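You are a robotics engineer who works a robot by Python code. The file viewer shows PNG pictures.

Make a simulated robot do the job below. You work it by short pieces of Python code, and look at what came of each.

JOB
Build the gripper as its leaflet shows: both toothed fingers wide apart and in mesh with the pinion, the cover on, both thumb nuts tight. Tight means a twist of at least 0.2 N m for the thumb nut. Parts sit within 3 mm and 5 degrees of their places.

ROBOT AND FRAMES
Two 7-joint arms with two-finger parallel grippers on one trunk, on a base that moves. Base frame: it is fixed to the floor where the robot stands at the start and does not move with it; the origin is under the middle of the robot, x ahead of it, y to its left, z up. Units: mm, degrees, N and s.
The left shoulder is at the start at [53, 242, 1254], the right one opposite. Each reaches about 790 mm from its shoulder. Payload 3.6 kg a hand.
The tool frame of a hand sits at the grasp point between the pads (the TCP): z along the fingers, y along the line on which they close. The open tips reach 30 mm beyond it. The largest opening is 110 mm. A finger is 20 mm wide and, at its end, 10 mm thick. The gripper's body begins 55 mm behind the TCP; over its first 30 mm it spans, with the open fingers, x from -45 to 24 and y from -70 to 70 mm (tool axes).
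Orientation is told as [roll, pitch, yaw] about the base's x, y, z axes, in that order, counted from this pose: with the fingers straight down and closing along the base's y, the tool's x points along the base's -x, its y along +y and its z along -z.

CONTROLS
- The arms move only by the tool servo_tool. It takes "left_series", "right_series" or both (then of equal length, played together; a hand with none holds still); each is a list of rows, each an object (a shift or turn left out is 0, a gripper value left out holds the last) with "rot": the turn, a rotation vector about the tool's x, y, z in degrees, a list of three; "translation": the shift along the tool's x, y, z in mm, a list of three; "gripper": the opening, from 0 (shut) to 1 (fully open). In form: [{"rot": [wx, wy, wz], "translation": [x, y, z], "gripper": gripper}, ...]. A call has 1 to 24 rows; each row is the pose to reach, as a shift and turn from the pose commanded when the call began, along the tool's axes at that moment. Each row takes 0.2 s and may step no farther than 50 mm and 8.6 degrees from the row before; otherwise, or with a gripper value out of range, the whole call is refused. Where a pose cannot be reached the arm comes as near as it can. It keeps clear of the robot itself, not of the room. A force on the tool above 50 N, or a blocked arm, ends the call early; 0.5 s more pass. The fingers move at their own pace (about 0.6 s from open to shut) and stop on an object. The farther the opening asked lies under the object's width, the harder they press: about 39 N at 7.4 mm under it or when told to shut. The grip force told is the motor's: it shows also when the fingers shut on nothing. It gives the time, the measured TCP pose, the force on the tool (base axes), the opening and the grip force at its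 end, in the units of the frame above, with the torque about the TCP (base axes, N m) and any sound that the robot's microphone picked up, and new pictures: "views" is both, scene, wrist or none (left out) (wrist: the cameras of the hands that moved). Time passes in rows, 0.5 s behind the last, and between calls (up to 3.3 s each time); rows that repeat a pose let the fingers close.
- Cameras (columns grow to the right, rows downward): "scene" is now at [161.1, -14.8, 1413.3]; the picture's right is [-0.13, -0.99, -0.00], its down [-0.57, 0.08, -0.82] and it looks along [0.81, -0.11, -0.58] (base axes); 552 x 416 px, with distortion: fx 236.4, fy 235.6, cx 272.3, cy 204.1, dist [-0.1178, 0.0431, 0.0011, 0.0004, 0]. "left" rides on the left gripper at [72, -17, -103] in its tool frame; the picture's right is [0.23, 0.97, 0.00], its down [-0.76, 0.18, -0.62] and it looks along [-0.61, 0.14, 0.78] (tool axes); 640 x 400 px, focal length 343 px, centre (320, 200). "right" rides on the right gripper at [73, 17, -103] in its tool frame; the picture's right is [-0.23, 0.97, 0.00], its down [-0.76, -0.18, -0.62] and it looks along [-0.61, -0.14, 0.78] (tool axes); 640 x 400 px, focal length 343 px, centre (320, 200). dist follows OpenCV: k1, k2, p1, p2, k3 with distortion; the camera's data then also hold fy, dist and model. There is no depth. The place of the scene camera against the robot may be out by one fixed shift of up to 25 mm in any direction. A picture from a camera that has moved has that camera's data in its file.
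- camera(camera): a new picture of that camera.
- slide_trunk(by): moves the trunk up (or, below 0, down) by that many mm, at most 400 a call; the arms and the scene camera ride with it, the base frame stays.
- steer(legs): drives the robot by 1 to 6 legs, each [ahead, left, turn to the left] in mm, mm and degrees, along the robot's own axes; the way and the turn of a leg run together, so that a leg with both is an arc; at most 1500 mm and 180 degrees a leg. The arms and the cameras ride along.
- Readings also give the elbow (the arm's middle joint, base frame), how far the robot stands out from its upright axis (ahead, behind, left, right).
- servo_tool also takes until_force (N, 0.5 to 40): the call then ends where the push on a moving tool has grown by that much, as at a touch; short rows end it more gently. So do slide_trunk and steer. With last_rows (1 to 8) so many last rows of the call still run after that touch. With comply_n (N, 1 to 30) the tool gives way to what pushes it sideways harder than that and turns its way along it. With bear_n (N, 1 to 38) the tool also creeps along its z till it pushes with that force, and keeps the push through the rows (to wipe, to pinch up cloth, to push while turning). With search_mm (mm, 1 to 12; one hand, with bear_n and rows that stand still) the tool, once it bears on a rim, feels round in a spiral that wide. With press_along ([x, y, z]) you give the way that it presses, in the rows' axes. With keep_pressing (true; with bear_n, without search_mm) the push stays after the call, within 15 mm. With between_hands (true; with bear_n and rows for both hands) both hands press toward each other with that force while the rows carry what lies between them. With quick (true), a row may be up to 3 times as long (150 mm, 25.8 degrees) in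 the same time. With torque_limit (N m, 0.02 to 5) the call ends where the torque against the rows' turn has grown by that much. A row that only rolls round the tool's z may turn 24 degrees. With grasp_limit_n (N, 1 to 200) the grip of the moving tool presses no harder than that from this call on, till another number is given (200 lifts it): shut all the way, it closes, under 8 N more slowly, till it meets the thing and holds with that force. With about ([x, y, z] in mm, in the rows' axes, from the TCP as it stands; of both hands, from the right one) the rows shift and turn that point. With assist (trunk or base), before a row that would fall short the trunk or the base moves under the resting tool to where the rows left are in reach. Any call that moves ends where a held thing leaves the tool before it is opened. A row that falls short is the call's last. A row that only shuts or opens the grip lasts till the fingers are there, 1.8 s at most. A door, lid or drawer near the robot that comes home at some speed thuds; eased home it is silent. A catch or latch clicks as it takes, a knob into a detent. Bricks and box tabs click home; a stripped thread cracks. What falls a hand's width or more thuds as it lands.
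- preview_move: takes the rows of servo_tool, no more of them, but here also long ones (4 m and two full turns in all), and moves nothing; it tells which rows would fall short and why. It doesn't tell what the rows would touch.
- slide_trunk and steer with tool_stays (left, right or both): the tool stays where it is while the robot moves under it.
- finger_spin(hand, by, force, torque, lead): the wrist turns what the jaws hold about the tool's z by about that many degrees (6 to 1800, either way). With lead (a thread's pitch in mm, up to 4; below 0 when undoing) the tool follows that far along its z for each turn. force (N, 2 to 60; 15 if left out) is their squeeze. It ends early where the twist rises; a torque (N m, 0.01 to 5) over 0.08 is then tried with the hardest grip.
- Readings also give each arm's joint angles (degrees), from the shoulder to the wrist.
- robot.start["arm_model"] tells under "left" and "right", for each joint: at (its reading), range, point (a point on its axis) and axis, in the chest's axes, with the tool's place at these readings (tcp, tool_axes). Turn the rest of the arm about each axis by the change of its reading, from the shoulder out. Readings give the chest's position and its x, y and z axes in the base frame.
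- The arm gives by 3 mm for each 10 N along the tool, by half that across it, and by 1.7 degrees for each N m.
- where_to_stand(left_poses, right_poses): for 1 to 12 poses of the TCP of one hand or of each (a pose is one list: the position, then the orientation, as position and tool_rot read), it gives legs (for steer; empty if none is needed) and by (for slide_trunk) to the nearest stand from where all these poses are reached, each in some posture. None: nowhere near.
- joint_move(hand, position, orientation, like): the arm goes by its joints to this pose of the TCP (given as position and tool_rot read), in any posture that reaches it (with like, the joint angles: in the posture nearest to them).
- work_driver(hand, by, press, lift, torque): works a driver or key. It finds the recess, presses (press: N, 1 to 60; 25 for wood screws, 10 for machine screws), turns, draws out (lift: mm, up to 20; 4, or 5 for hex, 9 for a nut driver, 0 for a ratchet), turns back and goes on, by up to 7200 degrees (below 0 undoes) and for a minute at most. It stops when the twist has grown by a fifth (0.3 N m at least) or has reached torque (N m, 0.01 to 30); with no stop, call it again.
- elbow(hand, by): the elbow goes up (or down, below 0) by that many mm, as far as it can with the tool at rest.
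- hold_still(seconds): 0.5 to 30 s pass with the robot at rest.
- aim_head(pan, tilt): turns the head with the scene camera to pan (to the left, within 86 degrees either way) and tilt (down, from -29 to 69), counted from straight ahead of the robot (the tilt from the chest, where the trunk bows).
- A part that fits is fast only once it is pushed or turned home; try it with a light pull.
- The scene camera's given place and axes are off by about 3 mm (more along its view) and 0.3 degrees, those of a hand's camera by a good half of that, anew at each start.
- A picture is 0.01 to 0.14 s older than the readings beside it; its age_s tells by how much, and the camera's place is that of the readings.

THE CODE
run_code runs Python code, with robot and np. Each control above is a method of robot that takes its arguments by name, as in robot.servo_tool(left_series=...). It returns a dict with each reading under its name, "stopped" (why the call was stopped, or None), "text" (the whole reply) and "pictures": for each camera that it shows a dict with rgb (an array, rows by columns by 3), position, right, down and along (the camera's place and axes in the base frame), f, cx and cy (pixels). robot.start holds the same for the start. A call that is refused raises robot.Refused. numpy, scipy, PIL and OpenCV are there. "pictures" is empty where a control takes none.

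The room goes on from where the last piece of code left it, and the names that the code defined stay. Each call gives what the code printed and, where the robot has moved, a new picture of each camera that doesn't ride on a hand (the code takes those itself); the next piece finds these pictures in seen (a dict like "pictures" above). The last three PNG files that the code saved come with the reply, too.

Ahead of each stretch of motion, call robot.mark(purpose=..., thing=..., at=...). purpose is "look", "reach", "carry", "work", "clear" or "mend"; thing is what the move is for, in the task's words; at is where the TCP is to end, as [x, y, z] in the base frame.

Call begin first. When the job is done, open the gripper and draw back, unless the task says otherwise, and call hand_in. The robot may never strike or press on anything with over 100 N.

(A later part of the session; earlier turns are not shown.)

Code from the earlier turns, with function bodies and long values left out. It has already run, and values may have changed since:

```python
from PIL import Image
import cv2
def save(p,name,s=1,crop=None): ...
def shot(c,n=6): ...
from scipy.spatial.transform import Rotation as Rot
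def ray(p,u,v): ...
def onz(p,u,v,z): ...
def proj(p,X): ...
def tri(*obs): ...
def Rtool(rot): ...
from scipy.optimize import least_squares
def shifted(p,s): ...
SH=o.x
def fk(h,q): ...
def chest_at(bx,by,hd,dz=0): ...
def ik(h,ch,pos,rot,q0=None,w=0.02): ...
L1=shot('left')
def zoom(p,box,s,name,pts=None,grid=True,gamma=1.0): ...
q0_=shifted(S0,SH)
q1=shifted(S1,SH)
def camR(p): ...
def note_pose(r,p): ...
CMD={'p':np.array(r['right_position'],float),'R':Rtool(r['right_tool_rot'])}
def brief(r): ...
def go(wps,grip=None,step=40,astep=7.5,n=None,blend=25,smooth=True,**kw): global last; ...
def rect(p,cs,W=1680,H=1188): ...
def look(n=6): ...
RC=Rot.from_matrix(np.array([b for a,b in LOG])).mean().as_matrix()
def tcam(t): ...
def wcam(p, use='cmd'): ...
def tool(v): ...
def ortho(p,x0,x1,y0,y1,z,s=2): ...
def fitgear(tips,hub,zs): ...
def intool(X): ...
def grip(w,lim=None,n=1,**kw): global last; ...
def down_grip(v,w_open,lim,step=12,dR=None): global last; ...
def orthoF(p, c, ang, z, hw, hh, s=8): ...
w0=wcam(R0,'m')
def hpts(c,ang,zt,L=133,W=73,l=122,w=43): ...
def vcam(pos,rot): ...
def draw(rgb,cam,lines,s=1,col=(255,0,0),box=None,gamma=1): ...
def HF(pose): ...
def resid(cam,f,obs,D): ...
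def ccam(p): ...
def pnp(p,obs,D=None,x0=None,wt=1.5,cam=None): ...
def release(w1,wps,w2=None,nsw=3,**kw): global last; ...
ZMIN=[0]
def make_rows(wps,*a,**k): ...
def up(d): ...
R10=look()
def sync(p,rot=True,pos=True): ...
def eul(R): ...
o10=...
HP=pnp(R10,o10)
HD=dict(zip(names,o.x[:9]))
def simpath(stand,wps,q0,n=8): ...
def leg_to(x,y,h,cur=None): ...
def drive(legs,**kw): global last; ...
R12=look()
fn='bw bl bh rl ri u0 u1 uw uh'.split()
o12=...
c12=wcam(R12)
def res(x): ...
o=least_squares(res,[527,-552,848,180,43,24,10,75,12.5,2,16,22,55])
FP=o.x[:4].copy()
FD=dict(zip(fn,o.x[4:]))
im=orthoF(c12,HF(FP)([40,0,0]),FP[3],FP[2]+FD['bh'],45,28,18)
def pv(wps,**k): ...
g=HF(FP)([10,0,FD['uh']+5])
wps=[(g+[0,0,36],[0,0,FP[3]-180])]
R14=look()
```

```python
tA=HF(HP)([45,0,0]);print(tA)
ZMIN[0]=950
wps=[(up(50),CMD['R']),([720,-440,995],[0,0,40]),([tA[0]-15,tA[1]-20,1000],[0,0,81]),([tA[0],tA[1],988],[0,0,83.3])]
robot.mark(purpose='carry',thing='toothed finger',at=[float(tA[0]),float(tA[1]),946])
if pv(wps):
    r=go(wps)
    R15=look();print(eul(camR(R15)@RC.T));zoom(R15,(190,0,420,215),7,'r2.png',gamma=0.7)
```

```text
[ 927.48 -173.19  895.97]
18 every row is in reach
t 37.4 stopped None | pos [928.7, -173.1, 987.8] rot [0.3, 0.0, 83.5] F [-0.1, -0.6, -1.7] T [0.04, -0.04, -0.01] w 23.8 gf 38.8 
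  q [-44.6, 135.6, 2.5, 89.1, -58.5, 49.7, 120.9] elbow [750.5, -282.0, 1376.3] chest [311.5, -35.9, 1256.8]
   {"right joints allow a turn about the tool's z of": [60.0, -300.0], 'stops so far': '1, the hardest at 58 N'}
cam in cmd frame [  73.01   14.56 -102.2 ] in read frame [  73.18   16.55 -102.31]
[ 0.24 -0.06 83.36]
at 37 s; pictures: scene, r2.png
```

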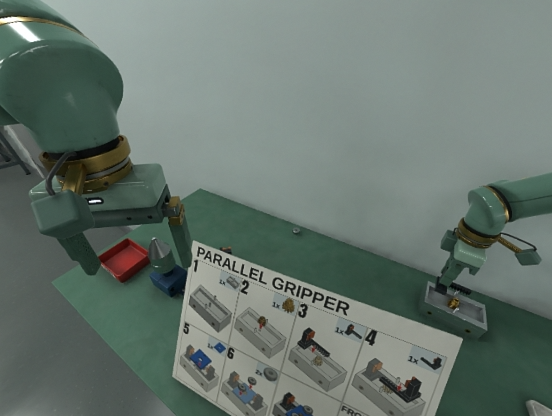

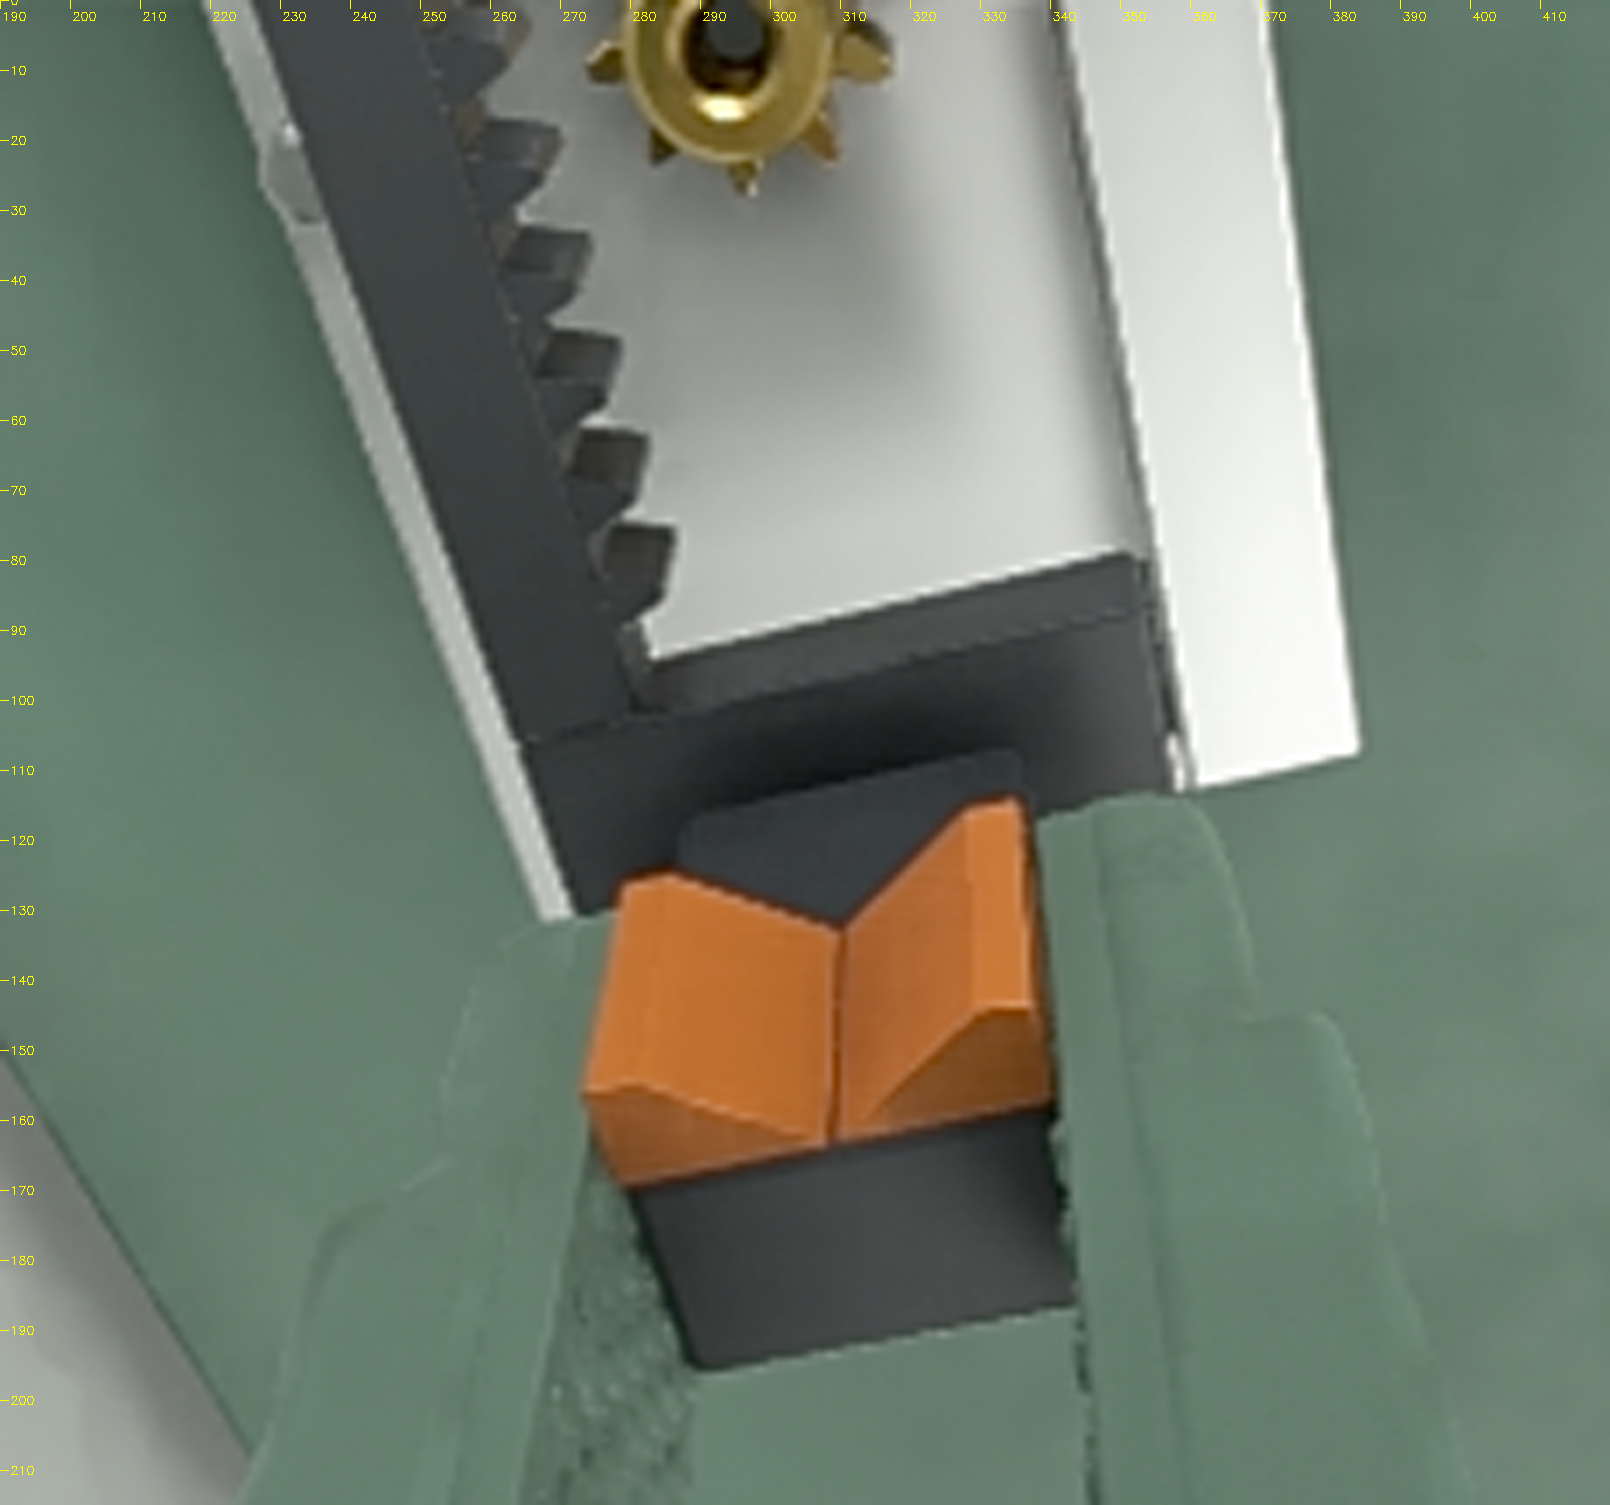

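```python
c15=wcam(R15)
o15=[('a','0,-W/2,0',(218.2,0)),('a','0,-W/2,0',(267,131.3)),('a','0,W/2,0',(371,0)),('p','L/2,W/2,0',(384.4,107.1)),('b','L/2,0,0',(361,112.4)),('a','0,w/2,0',(342.6,0)),('a','0,w/2,0',(355,78)),('b','l/2,0,0',(357.7,104.6)),('p','0,0,23-d',(293.7,8))]
HP=pnp(R15,o15,wt=4,cam=c15)
of=[('a','0,bw/2,bh',(225.5,0)),('a','0,bw/2,bh',(272,130.5)),('p','bl,bw/2,bh',(263.4,106.6)),('p','bl,-bw/2,bh',(353.9,86)),('p','bl,-bw/2,0',(352,78)),('p','bl,ri,0',(282.8,94.3)),('a','0,-bw/2,bh',(357.8,112.5)),('p','u0,uw/2,uh',(288.8,196.6)),('b','u0,0,uh',(343,186.4)),('p','u1,0,uh',(308.7,163.4)),('p','30.55,8.4,0',(286.6,76.3)),('p','55.7,8.4,0',(270,19.7))]
FP=pnp(R15,of,FD,x0=[*tool([-10,0,61.4]),263.3,0,0],wt=4,cam=c15)
def rel(FP,HP):
    Rh=Rot.from_euler('z',HP[3],degrees=True).as_matrix()
    for nm,v in (('back',[0,0,0]),('tip',[FD['rl'],0,0])): print(nm,Rh.T@(HF(FP)(v)-HP[:3]))
    print('dyaw',(FP[3]-HP[3]+90)%180-90)
rel(FP,HP);print('in tool',intool(FP[:3]))
def phase(cam,tips,HP):
    Rh=Rot.from_euler('z',HP[3],degrees=True).as_matrix()
    P_=np.array([Rh.T@(onz(cam,u,v,HP[2]-1)-HP[:3]) for u,v in tips])[:,:2]
    a0=np.degrees(np.arctan2(P_[:,1],P_[:,0]));k=np.round((a0-a0[0])/36)
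    o=least_squares(lambda x:(P_-x[:2]-x[3]*np.c_[np.cos(np.radians(x[2]+36*k)),np.sin(np.radians(x[2]+36*k))]).ravel(),[0,0,a0[0],12])
    print('pinion centre',o.x[:2],'phase',o.x[2]%36,'r',o.x[3]);return o.x[2]%36
phase(c15,[(273.6,10),(283,22.7),(296.7,27.7),(309.3,22.3),(317.3,9.3)],HP)
phase(ccam(R10),[(313.5,130.8),(312.8,120.8),(331.3,108.5),(342.7,111.3),(349,120.7),(348.3,131)],pnp(R10,o10,wt=4))
```

```text
pose [ 921.18 -218.82  895.8    83.97   -0.04    0.1 ] rms 0.77 [ 0.5  0.8 -0.3  0.6  0.6 -0.7 -1.8 -0.2 -0.3  0.5 -1.3 -0.2  0.4]
pose [ 928.44 -164.11  927.65  263.34   -0.07   -0.01] rms 0.35 [ 0.4  0.8 -0.5  0.4 -0.2  0.4 -0.1 -0.1 -0.1 -0.4 -0.4  0.2 -0.4 -0.2
  0.4 -0.   0.4  0.3  0.5 -0.2 -0.3 -0.1]
back [55.17 -1.48 31.85]
tip [-19.34  -0.66  31.87]
dyaw -0.6292193342054588
in tool [-9.13  0.1  60.35]
pinion centre [-0.3  -0.16] phase 23.204797666817143 r 11.76040213343348
pose [ 922.29 -218.11  896.2    83.48    0.01    0.02] rms 0.33 [ 0.1  0.   0.2  0.  -0.6  0.3  0.5 -0.  -0.3  0.  -0.4  0.  -0.4 -0.3
  0.1  0.5 -0.1 -0.  -0.2 -0.2  0.3  0.1  0.4 -0.9  0.   0.1]
pinion centre [ 0.15 -0.4 ] phase 22.62513787775596 r 11.84995755862817
at 37 s; pictures: none, as the robot has not moved
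```

```python
from scipy.ndimage import map_coordinates,gaussian_filter1d
def edge_obs(p,cam,pose,D,kind,expr,rng,n=12,win=3.0,ch=None,sign=0):
    g=p['rgb'].astype(float);g=g[...,0] if ch is None else g@np.array(ch,float)
    f=HF(pose);X0=np.array(eval(expr,{},D),float);e=np.eye(3)['abz'.index(kind)];out=[]
    for t in np.linspace(*rng,n):
        X=X0+e*t;a,b=proj(cam,f([X,X+e]));tt=(b-a)/np.linalg.norm(b-a);nn=np.array([tt[1],-tt[0]])
        if not(4<a[0]<636 and 3<a[1]<396): continue
        s=np.arange(-win-1,win+1.01,0.1)
        pr=np.mean([map_coordinates(g,((a+tt*k)[None]+s[:,None]*nn-0.5).T[::-1],order=1) for k in np.arange(-2,2.1,.5)],0)
        d=gaussian_filter1d(pr,5,order=1,mode='nearest');d=np.abs(d) if sign==0 else d*sign
        d[np.abs(s)>win]=0;i=np.argmax(d);out.append((kind,expr,tuple(a+nn*s[i])))
    return out
eo=edge_obs(R15,c15,HP,HD,'a','0,-W/2,0',(10,60))+edge_obs(R15,c15,HP,HD,'a','0,W/2,0',(12,63))+edge_obs(R15,c15,HP,HD,'b','L/2,0,0',(25,34),4)
HP=pnp(R15,eo+[('p','0,0,23-d',(293.7,8))],wt=6,cam=c15)
eo10=edge_obs(R10,ccam(R10),[922.29,-218.11,896.2,83.48],HD,'a','0,-W/2,0',(-62,62),20)+edge_obs(R10,ccam(R10),[922.29,-218.11,896.2,83.48],HD,'a','0,W/2,0',(-58,-12))
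_=pnp(R10,eo10+o10,wt=6)
ef=edge_obs(R15,c15,FP,FD,'a','0,bw/2,bh',(14,52))+edge_obs(R15,c15,FP,FD,'b','bl,0,0',(-19,10),8)
FP=pnp(R15,ef+of[2:],FD,x0=FP,wt=6,cam=c15);rel(FP,HP)
```

```text
pose [ 921.42 -218.7   895.33   83.96   -0.01    0.04] rms 0.29 [-0.3  0.   0.   0.2  0.1  0.   0.1  0.1  0.   0.2  0.2  0.1 -0.5 -0.4
 -0.3 -0.1 -0.1 -0.2 -0.1  0.   0.1  0.1  0.2  0.1 -0.4 -0.3 -0.3 -0.4
  0.2 -1.  -0.1  0.2]
pose [ 922.33 -218.17  896.38   83.5    -0.      0.02] rms 0.26 [ 0.1  0.1  0.2  0.2  0.   0.   0.   0.   0.1 -0.  -0.   0.8 -0.1  0.1
 -0.1 -0.1 -0.   0.1  0.   0.   0.   0.   0.1  0.1  0.1  0.1 -0.1 -0.1
 -0.1 -0.1 -0.2 -0.2 -0.1  0.   0.1  0.1 -0.8  0.3  0.3 -0.1 -0.4 -0.
 -0.4  0.1 -0.4 -0.2  0.1  0.6 -0.1  0.1 -0.3 -0.1  0.2  0.2  0.4 -0.8
 -0.   0.1]
pose [ 928.47 -163.89  927.31  263.23   -0.06   -0.  ] rms 0.35 [ 0.4  0.5  0.4  0.3  0.3  0.3  0.3  0.1  0.2  0.1  0.1  0.1 -0.1 -0.2
 -0.1 -0.2 -0.2 -0.2 -0.2 -0.2 -0.2  0.4 -0.1  0.6  0.   0.2  0.2 -0.3
 -0.5  0.4 -0.5 -0.3  0.6 -0.1  0.7  0.4  0.9  0.1 -0.3 -0. ]
back [55.25 -1.25 31.98]
tip [-19.26  -0.3   31.98]
dyaw -0.7277027934504758
at 37 s; pictures: none, as the robot has not moved
```

```python
def place_target(Pp,HP,abz,dyaw):
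    # tool pose that brings the held part's origin to abz in the housing's frame, after a turn of dyaw about the vertical
    Rz=Rot.from_euler('z',dyaw,degrees=True).as_matrix()
    return HF(HP[:4])(abz)+Rz@(CMD['p']-np.array(Pp[:3])),Rz@CMD['R']
Fin=intool(FP[:3])
p_,R_=place_target(FP,HP,[53.4,0,3],0.65);print(p_-CMD['p'])
ZMIN[0]=940
r=go([(np.r_[p_[:2],CMD['p'][2]-10],R_),(p_,R_)],step=5,blend=3,until_force=4)
R16=look();c16=wcam(R16);print(eul(camR(R16)@RC.T))
def hlines(HP):
    L,W,l,w=[HD[k]/2 for k in 'LWlw'];f=HF(HP);t=np.linspace(0,2*np.pi,25)
    return [f([[-L,-W,0],[L,-W,0],[L,W,0],[-L,W,0],[-L,-W,0]]),f([[-l,-w,0],[l,-w,0],[l,w,0],[-l,w,0],[-l,-w,0]]),f(np.c_[7*np.cos(t),7*np.sin(t),0*t+22.3-HD['d']])]+[f(np.c_[2.3*np.cos(t),s*HD['sy']+2.3*np.sin(t),0*t+HD['hs']]) for s in (1,-1)]
Image.fromarray(draw(R16['rgb'],c16,hlines(HP),7,box=(180,0,410,200),gamma=0.7)).save('r2.png')
```

```text
[ -1.33  -1.72 -28.98]
t 39.5 stopped None | pos [927.5, -174.1, 958.5] rot [0.3, 0.0, 84.0] F [-0.5, 0.4, 0.1] T [0.01, 0.01, -0.02] w 23.8 gf 38.5 
  q [-49.6, 135.3, 3.9, 87.9, -58.1, 46.0, 121.8] elbow [758.0, -278.9, 1359.1] chest [312.3, -35.9, 1256.4]
   {"right joints allow a turn about the tool's z of": [60.0, -300.0], 'stops so far': '1, the hardest at 58 N'}
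cam in cmd frame [  72.88   15.05 -103.18] in read frame [  73.82   16.92 -103.61]
[ 0.33 -0.   83.87]
at 39 s; pictures: scene, r2.png
```

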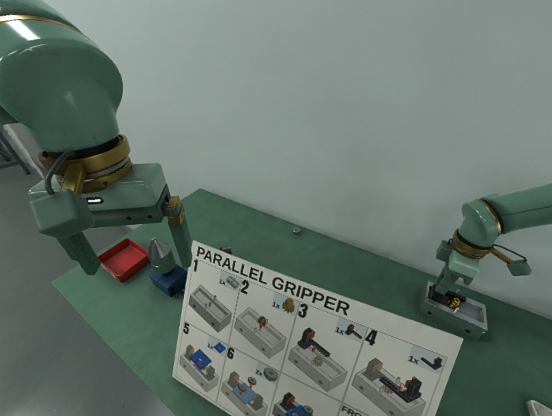

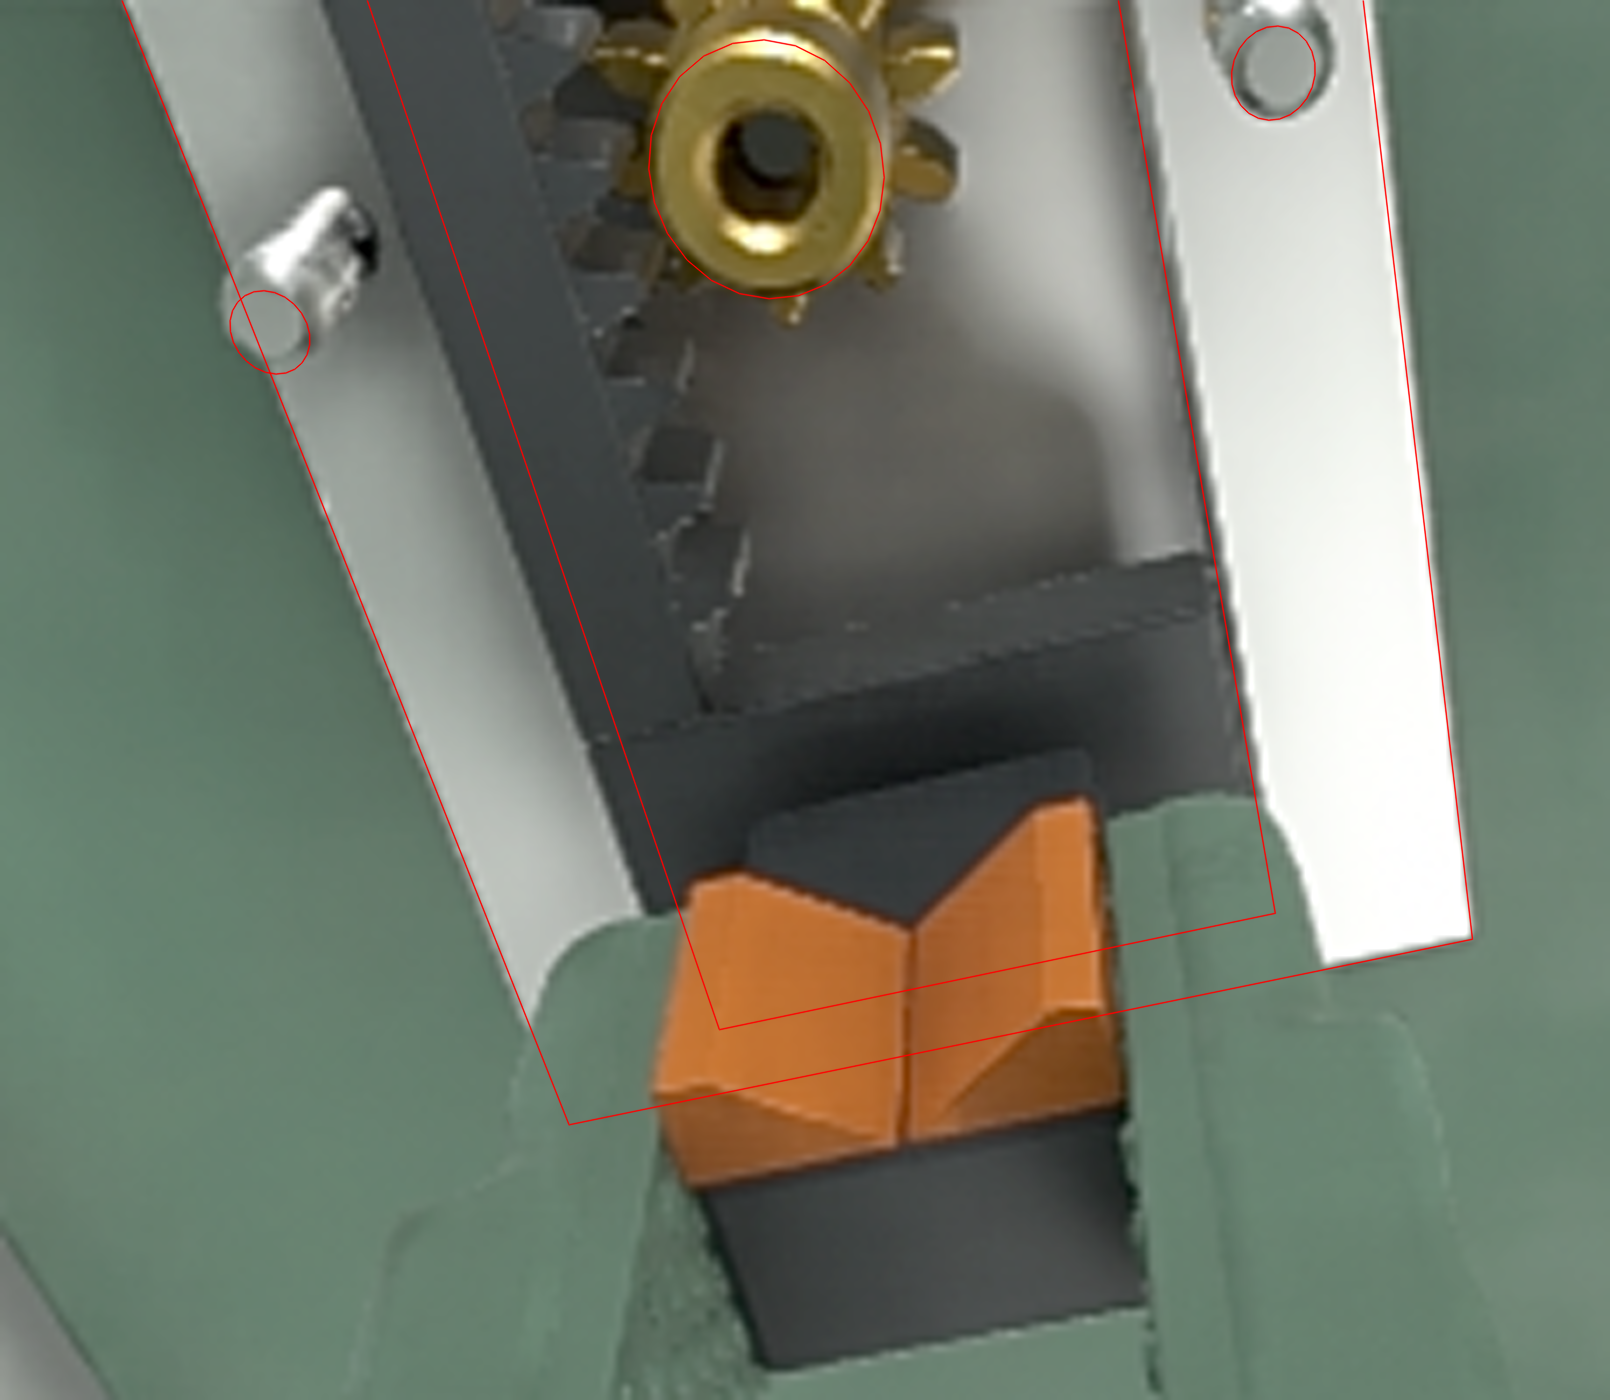

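```python
eo=edge_obs(R16,c16,HP,HD,'a','0,-W/2,0',(14,56))+edge_obs(R16,c16,HP,HD,'a','0,W/2,0',(2,63))+edge_obs(R16,c16,HP,HD,'b','L/2,0,0',(28,34),3)
HP=pnp(R16,eo+[('p','0,sy,hs',(362.6,10)),('p','0,-sy,hs',(218.2,46.4))]*2,wt=6,cam=c16)
FP=pnp(R16,ef+of[2:],FD,x0=[*tool(Fin),263.9,0,0],wt=6,cam=c16);rel(FP,HP)
```

```text
pose [ 921.1  -219.18  896.04   83.72   -0.02    0.06] rms 0.25 [ 0.1  0.1  0.2  0.1  0.   0.1 -0.1  0.1 -0.1  0.1  0.2  0.4 -0.5 -0.2
 -0.2 -0.2 -0.2  0.   0.  -0.1  0.  -0.   0.  -0.6 -0.6 -0.5  0.  -0.4
 -0.  -0.1  0.  -0.4 -0.  -0.1 -0.1  0.4]
pose [ 927.   -165.64  898.38  263.8    -0.06   -0.01] rms 0.36 [ 0.4  0.5  0.5  0.3  0.3  0.3  0.3  0.2  0.2  0.1  0.1  0.1 -0.1 -0.1
 -0.1 -0.2 -0.2 -0.2 -0.2 -0.2 -0.2  0.4 -0.   0.6  0.   0.2  0.1 -0.3
 -0.5  0.5 -0.6 -0.3  0.7 -0.1  0.7  0.4  0.9  0.1 -0.4 -0. ]
back [53.86 -0.02  2.34]
tip [-20.65  -0.11   2.35]
dyaw 0.07430123644758169
at 39 s; pictures: none, as the robot has not moved
```

```python
def go_touch(wps,f=4,step=3,**kw):
    # straight guarded move; keeps the commanded orientation and the line after a stop
    p0=CMD['p'].copy();r0=np.array(last['right_position'])
    r=go(wps,step=step,blend=0.5,until_force=f,**kw)
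    if r['stopped'] and 'as much as was asked' in r['stopped']:
        pe=np.array(wps[-1][0]);ps=np.array(wps[-2][0]) if len(wps)>1 else p0
        d=(pe-ps)/np.linalg.norm(pe-ps)
        CMD['p']=ps+d*((np.array(r['right_position'])-r0+p0-ps)@d);CMD['R']=wps[-1][1]
    print('cmd moved',CMD['p']-p0);return r
e1=np.array([np.cos(np.radians(HP[3])),np.sin(np.radians(HP[3])),0]);e2=np.array([-e1[1],e1[0],0])
r=go_touch([(up(-1)-0.4*e1,CMD['R']),(up(-16)-0.4*e1,CMD['R'])],4,2.5)
R17=look();c17=wcam(R17)
Image.fromarray(draw(R17['rgb'],c17,hlines(HP),7,box=(180,0,410,200),gamma=0.7)).save('r2.png')
```

```text
t 41.7 stopped stopped in row 9 (right hand): the force on the tool changed by as much as was asked; the commanded pose now lies on the row's line, as far along as the tool got | pos [927.4, -175.1, 946.0] rot [0.4, -0.1, 83.9] F [-0.9, -0.1, -0.2] T [0.01, 0.02, -0.03] w 23.8 gf 39.4 
  q [-52.1, 135.2, 4.7, 87.0, -57.7, 44.6, 122.0] elbow [759.3, -277.2, 1350.6] chest [312.2, -35.9, 1256.4]
   {"right joints allow a turn about the tool's z of": [60.0, -300.0], 'stops so far': '1, the hardest at 58 N', 'stopped in row 9 (right hand)': "the force on the tool changed by as much as was asked; the commanded pose now lies on the row's line, as far along as the tool got"}
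cmd moved [ -0.04  -0.4  -12.5 ]
cam in cmd frame [  73.7    16.13 -101.48] in read frame [  73.88   18.04 -102.01]
at 42 s; pictures: scene, r2.png
```

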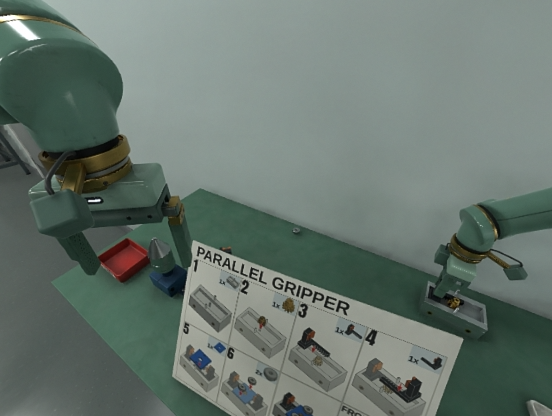

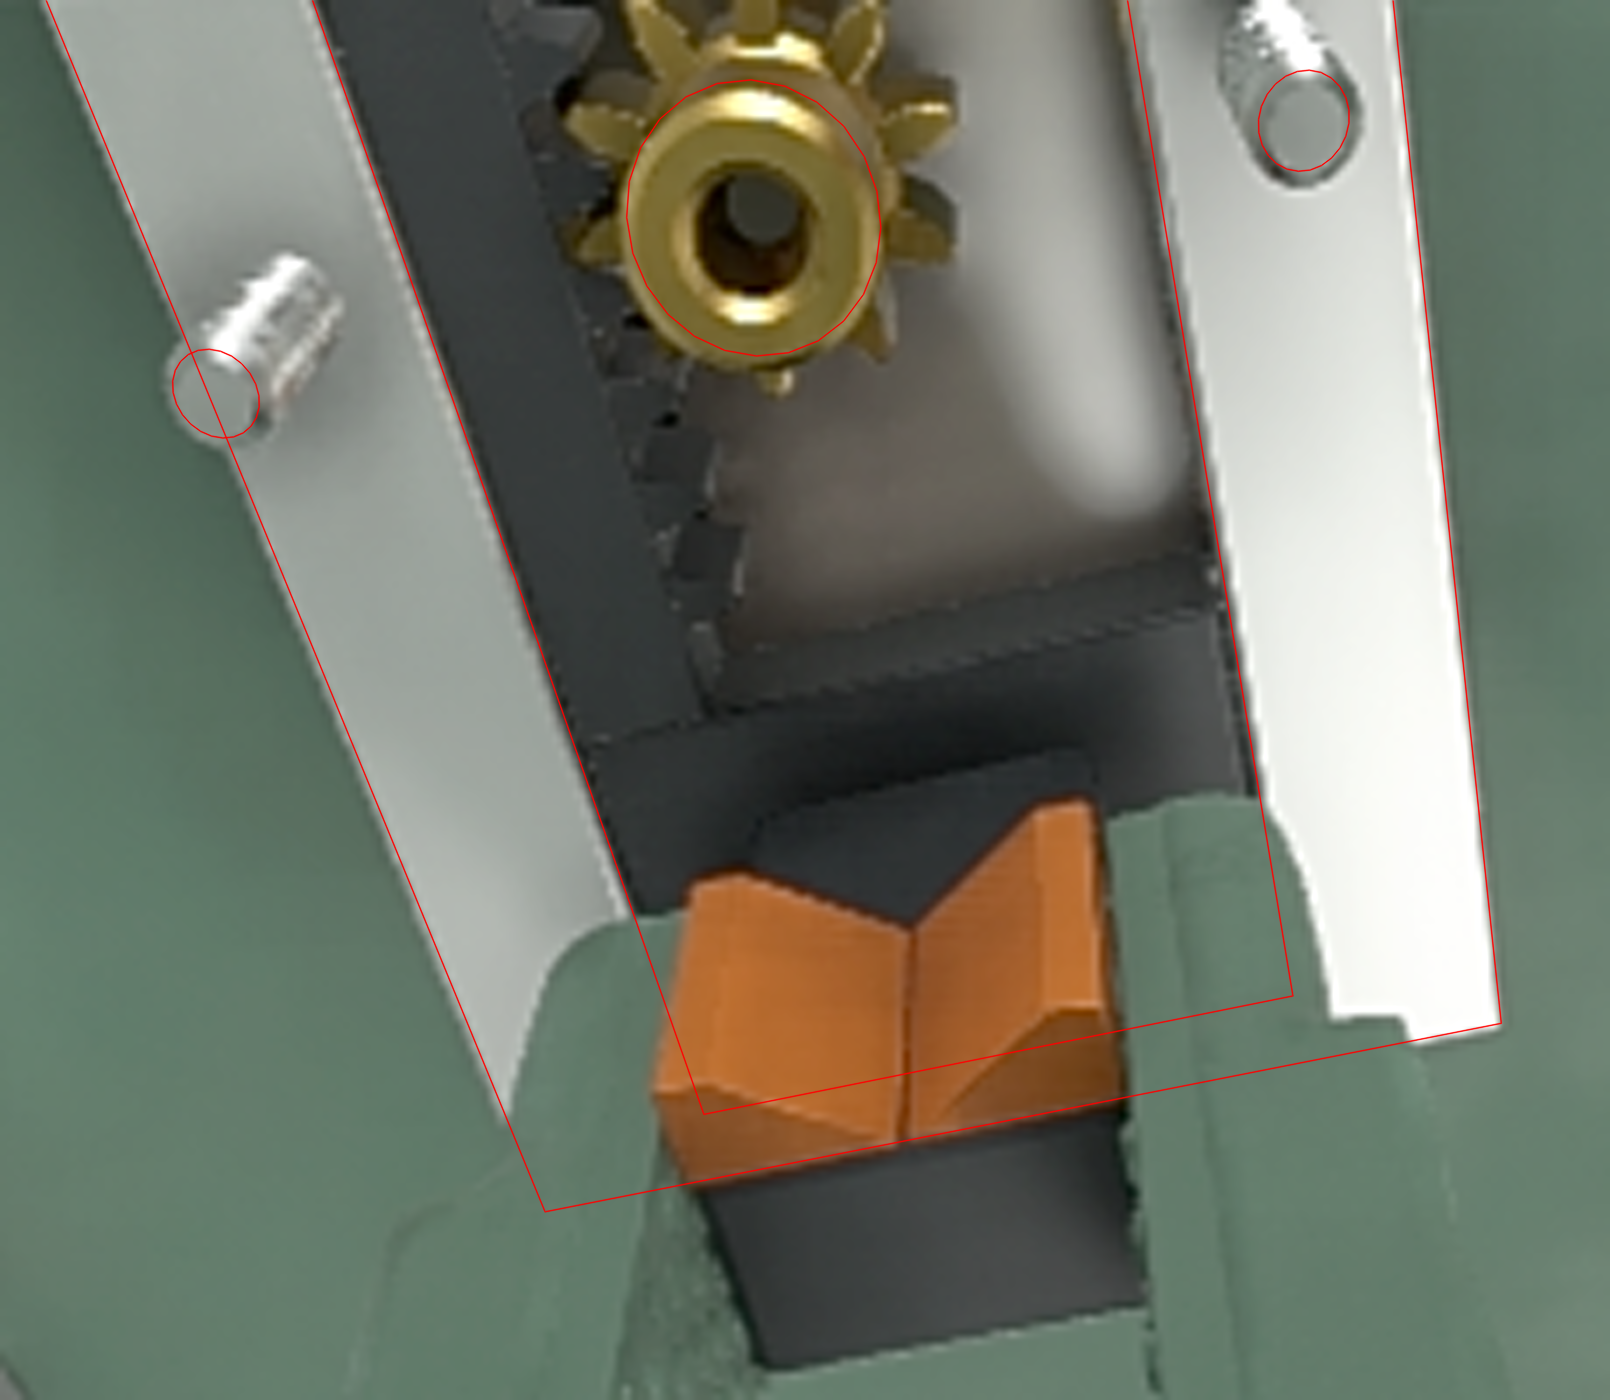

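```python
eo=edge_obs(R17,c17,HP,HD,'a','0,-W/2,0',(14,54))+edge_obs(R17,c17,HP,HD,'a','0,W/2,0',(2,63))+edge_obs(R17,c17,HP,HD,'b','L/2,0,0',(33,35),2)
HP=pnp(R17,eo+[('p','0,sy,hs',(366.3,18.7)),('p','0,-sy,hs',(210.3,57.7))]*2,wt=6,cam=c17)
FP=pnp(R17,ef+of[2:],FD,x0=[*tool(Fin),263.9,0,0],wt=6,cam=c17);rel(FP,HP)
t_=CMD['p']+5.8*e1+[0,0,0.2]
robot.mark(purpose='work',thing='toothed finger',at=t_.tolist())
r=go_touch([(t_,CMD['R'])],3,2)
R18=look();c18=wcam(R18)
Image.fromarray(draw(R18['rgb'],c18,hlines(HP),7,box=(180,0,410,200),gamma=0.7)).save('r2.png')
```

```text
pose [ 921.28 -218.92  896.53   83.71   -0.02    0.05] rms 0.19 [ 0.1  0.2  0.1  0.  -0.2 -0.1  0.  -0.   0.1  0.1 -0.  -0.1 -0.2 -0.
 -0.2 -0.  -0.1 -0.1 -0.   0.1 -0.   0.2  0.1  0.3 -0.5 -0.5 -0.2 -0.1
  0.2 -0.2 -0.2 -0.1  0.2 -0.2 -0.1  0.3]
pose [ 926.98 -165.93  885.78  263.76   -0.07    0.  ] rms 0.36 [ 0.4  0.5  0.5  0.3  0.3  0.3  0.3  0.1  0.2  0.1  0.1  0.  -0.1 -0.2
 -0.1 -0.2 -0.2 -0.2 -0.2 -0.3 -0.2  0.4 -0.1  0.7 -0.   0.2  0.1 -0.3
 -0.4  0.5 -0.5 -0.3  0.8 -0.1  0.7  0.4  0.9  0.1 -0.4  0. ]
back [ 53.29   0.14 -10.76]
tip [-21.22   0.07 -10.76]
dyaw 0.048926645742426444
t 42.9 stopped stopped in row 3 (right hand): the force on the tool changed by as much as was asked; the commanded pose now lies on the row's line, as far along as the tool got | pos [927.5, -173.5, 946.5] rot [0.2, 0.0, 84.0] F [0.1, 0.0, -0.5] T [0.01, -0.03, 0.02] w 23.8 gf 39.0 
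  q [-52.0, 135.4, 4.6, 87.2, -57.7, 44.3, 122.5] elbow [761.0, -274.3, 1353.7] chest [312.4, -35.9, 1256.4]
   {"right joints allow a turn about the tool's z of": [60.0, -300.0], 'stops so far': '1, the hardest at 58 N', 'stopped in row 3 (right hand)': "the force on the tool changed by as much as was asked; the commanded pose now lies on the row's line, as far along as the tool got"}
cmd moved [0.18 1.61 0.06]
cam in cmd frame [  74.5    15.01 -102.52] in read frame [  74.81   16.63 -102.54]
at 43 s; pictures: scene, r2.png
```

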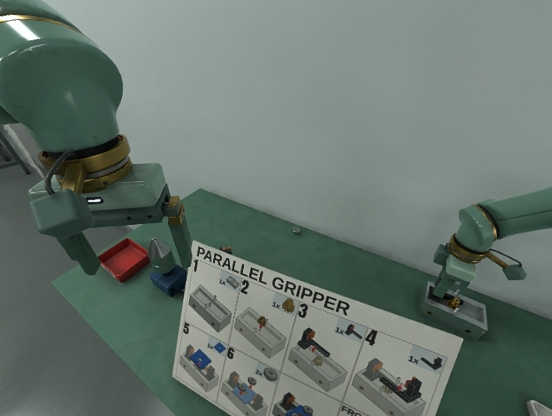

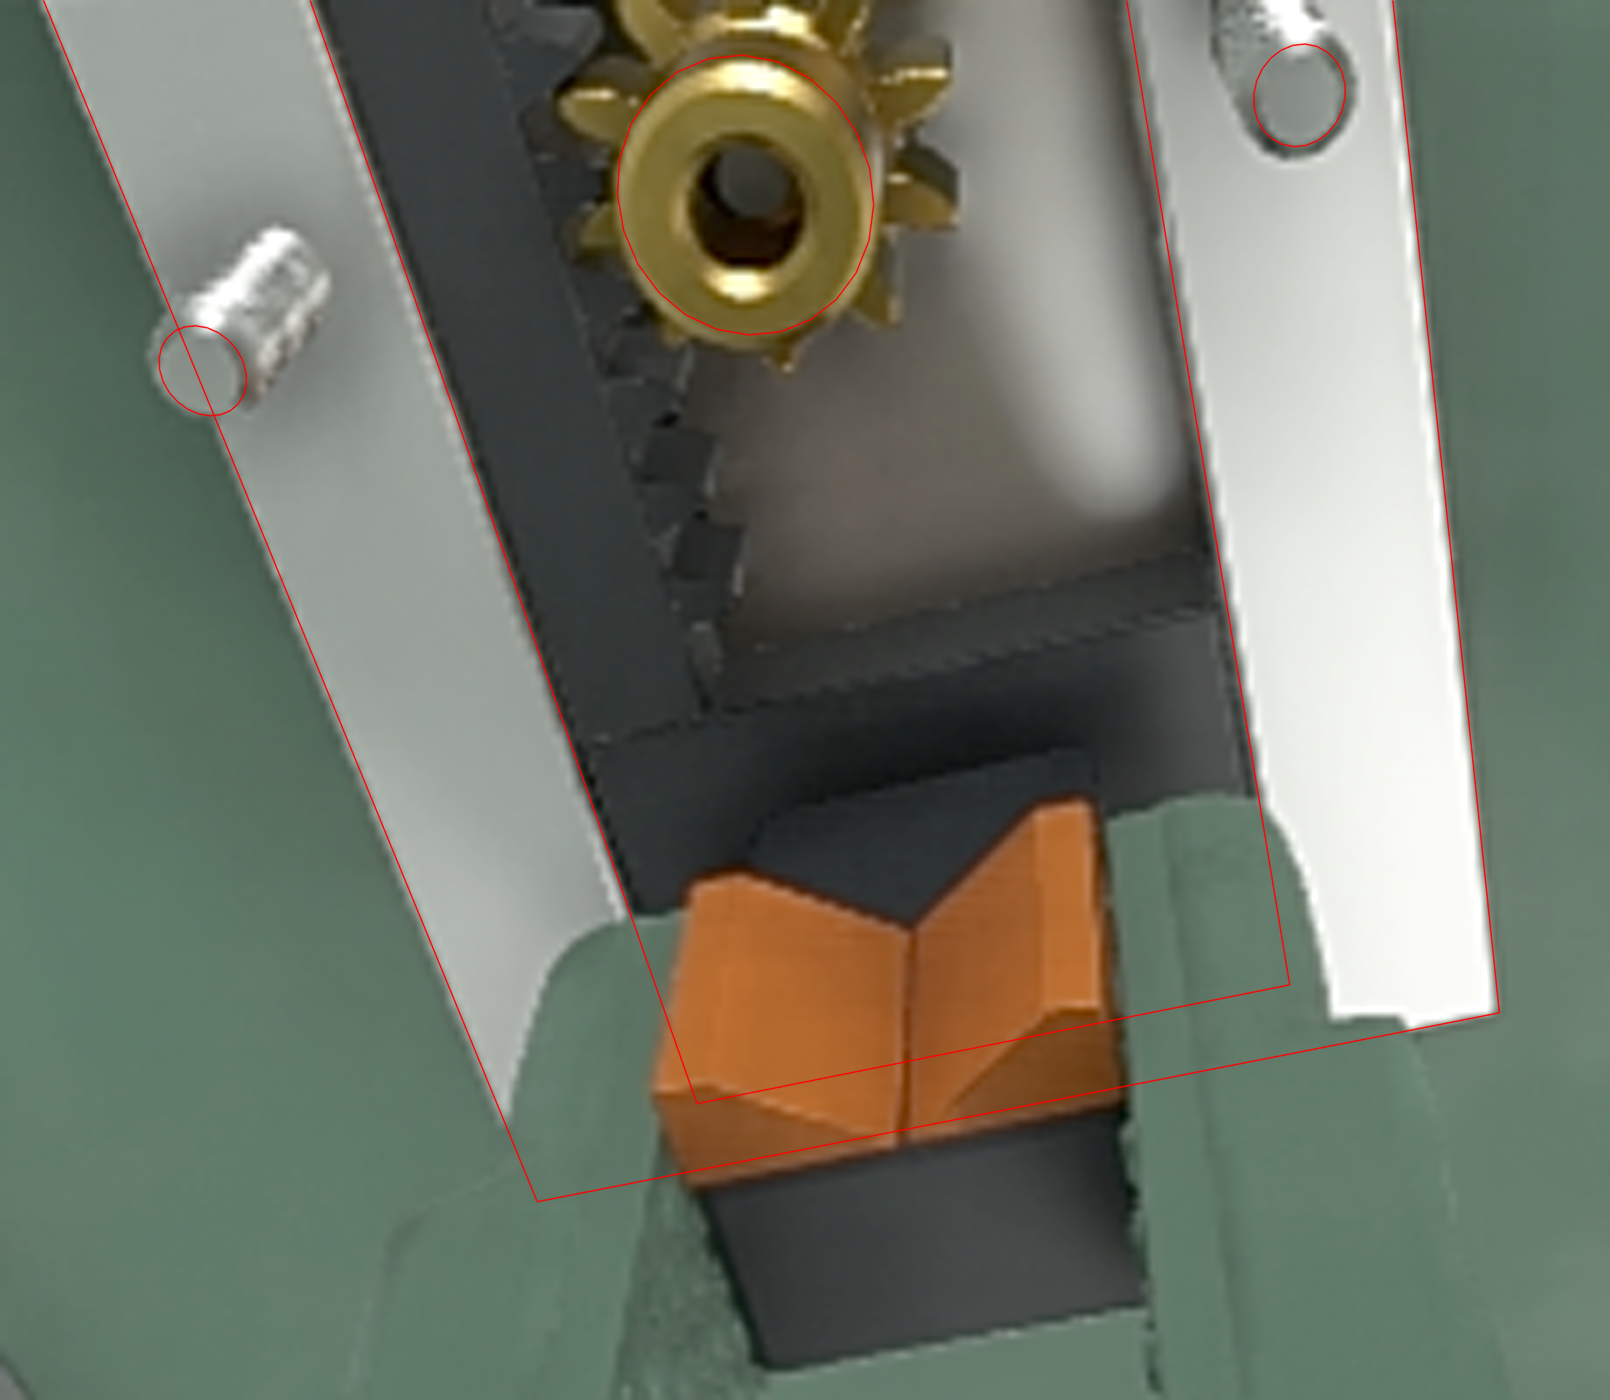

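```python
t_=CMD['p']+3.9*e1+[0,0,0.3]
r=go_touch([(t_,CMD['R'])],5,1.0)
R19=look();c19=wcam(R19)
Image.fromarray(draw(R19['rgb'],c19,hlines(HP),7,box=(180,0,410,200),gamma=0.7)).save('r2.png')
```

```text
t 44.4 stopped None | pos [926.8, -170.4, 947.3] rot [0.3, 0.0, 84.0] F [0.0, -0.4, -0.9] T [0.02, -0.02, 0.0] w 23.8 gf 39.6 
  q [-52.4, 135.8, 5.1, 86.8, -57.5, 44.6, 122.5] elbow [764.9, -273.2, 1350.6] chest [312.3, -35.9, 1256.4]
   {"right joints allow a turn about the tool's z of": [60.0, -300.0], 'stops so far': '1, the hardest at 58 N'}
cmd moved [0.43 3.88 0.3 ]
cam in cmd frame [  73.01   15.4  -102.62] in read frame [  72.43   16.15 -102.12]
at 44 s; pictures: scene, r2.png
```

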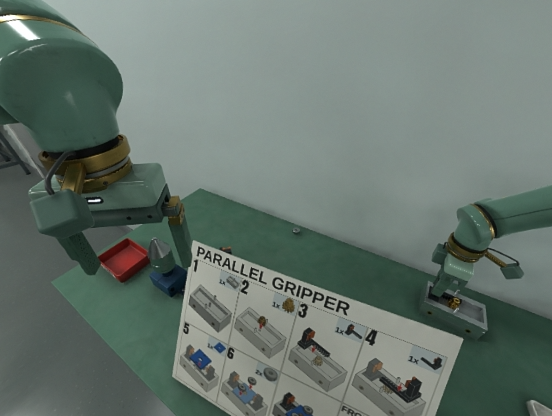

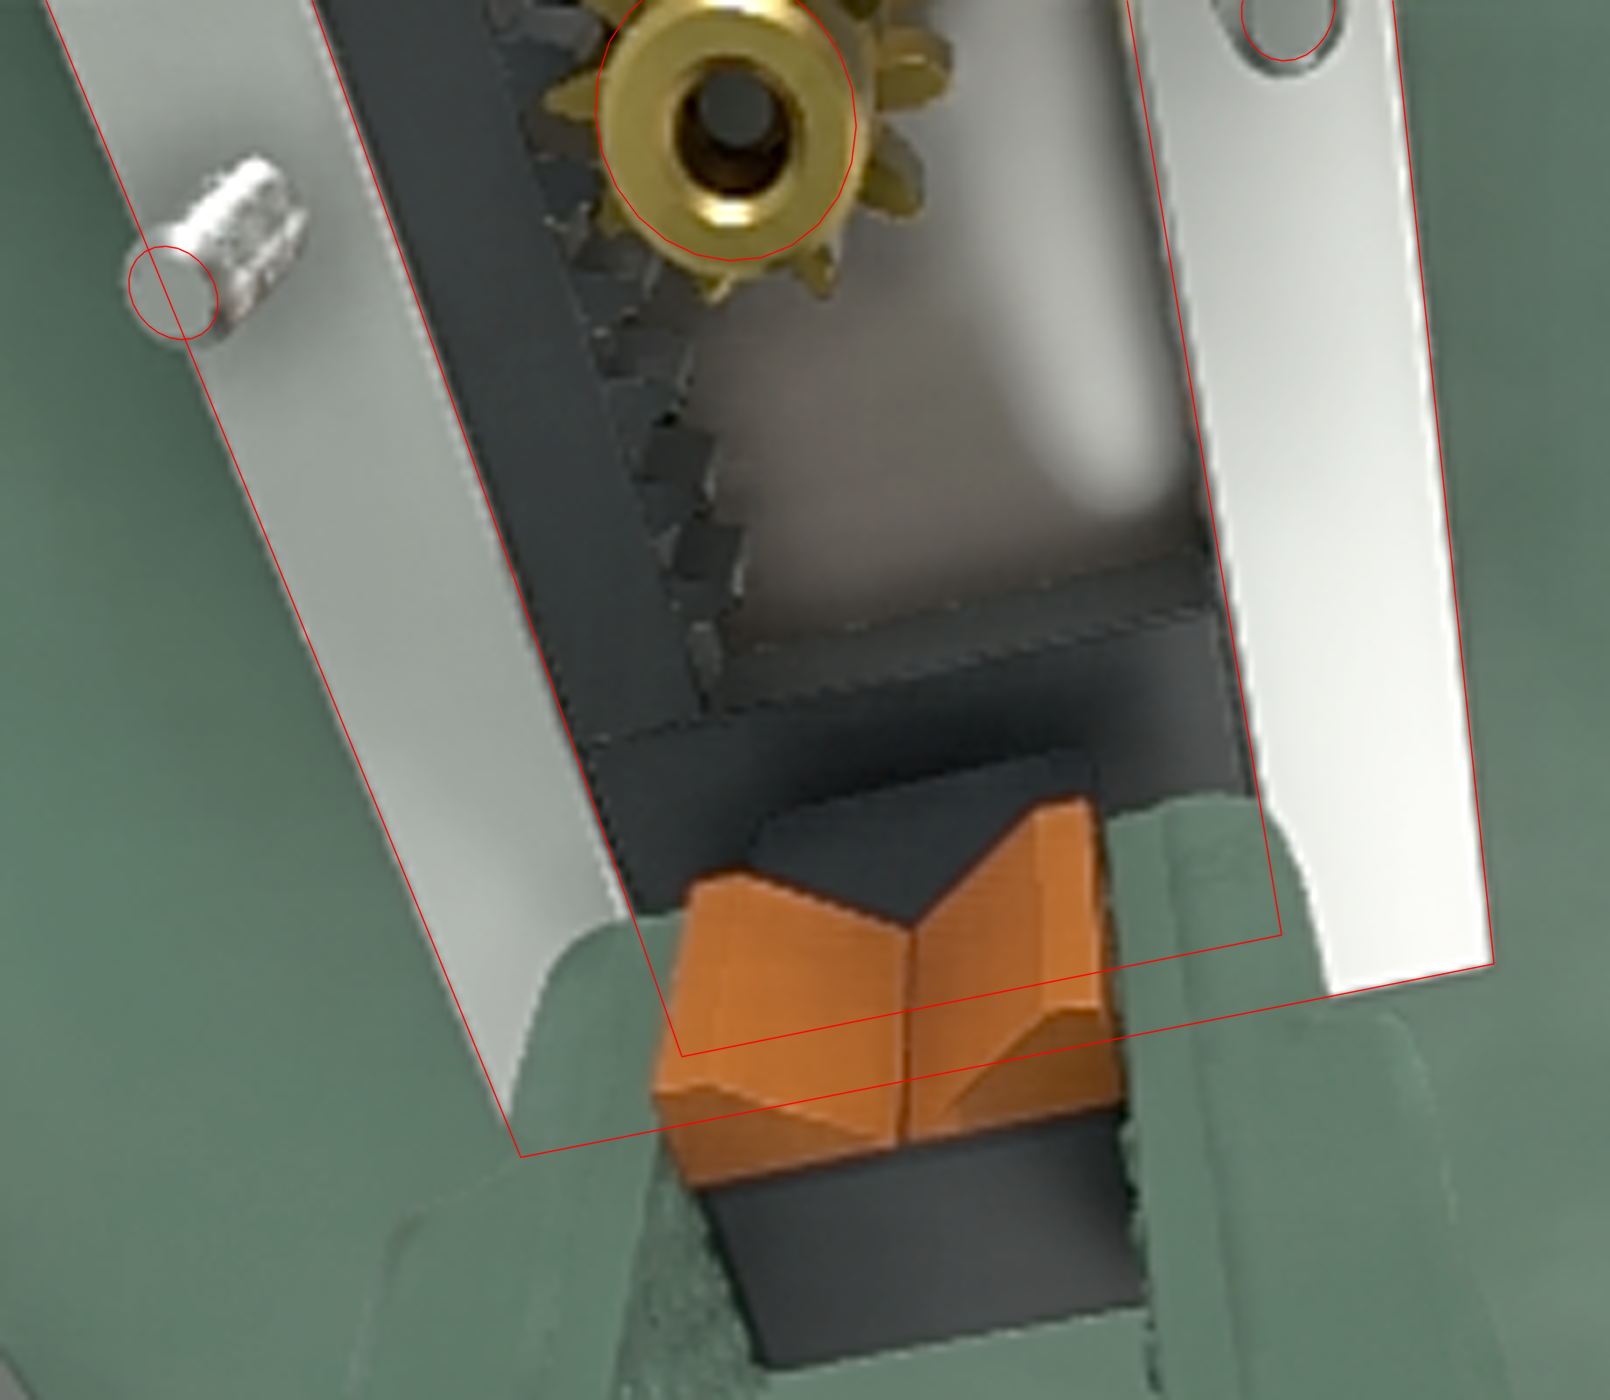

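```python
ZMIN[0]=946
end=up(75)
robot.mark(purpose='clear',thing='toothed finger',at=end.tolist())
release(40,[(end,CMD['R'])],w2=60,nsw=2,step=25)
R20=look();c20=wcam(R20)
Image.fromarray(draw(R20['rgb'],c20,hlines(HP),7,box=(200,0,400,150),gamma=0.7)).save('r2.png')
S2=shot('scene');q2=shifted(S2,SH);zoom(S2,(90,170,330,320),6,'s.png')
print('chuck top',tri((q2,152,238),(q1,95.5,237.5),(q0_,59,233)))
print('nut2',tri((q2,296.8,230.3),(q1,246.3,222.7)),onz(q2,296.8,230.3,862))
print('f2',onz(L1,324,239,905))
for p in ([800,395,910,0,0,223],[1025,257,880,0,0,60],[1025,100,880,0,0,60]):
    print(p,robot.where_to_stand(right_poses=[p])['text'])
```

```text
t 46.3 stopped None | pos [926.8, -169.1, 1021.2] rot [0.0, -0.2, 83.9] F [-0.6, -0.5, 0.7] T [0.0, -0.04, 0.0] w 59.8 gf 0.2 
  q [-38.8, 134.7, 2.6, 91.1, -62.0, 54.6, 121.0] elbow [740.4, -295.9, 1390.4] chest [312.1, -35.9, 1256.6]
   {"right joints allow a turn about the tool's z of": [60.0, -290.0], 'stops so far': '1, the hardest at 58 N'}
cam in cmd frame [  73.07   15.99 -101.82] in read frame [  73.45   15.95 -102.76]
chuck top (array([ 657.37,  472.5 , 1027.98]), [2.6, 1.9, 0.7])
nut2 (array([1007.73,  244.51,  877.01]), [0.7, 0.7]) [1022.7   250.22  862.  ]
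f2 [804.73 382.01 905.  ]
[800, 395, 910, 0, 0, 223] legs: [[150.0, 150.0, 0.0], [0.0, 0.0, 15.0]]
by: 0.0
[1025, 257, 880, 0, 0, 60] legs: [[150.0, 150.0, 0.0], [0.0, 0.0, 30.0]]
by: -100.0
[1025, 100, 880, 0, 0, 60] legs: [[150.0, 150.0, 0.0], [0.0, 0.0, 15.0]]
by: -100.0
at 46 s; pictures: scene, r2.png, s.png
```

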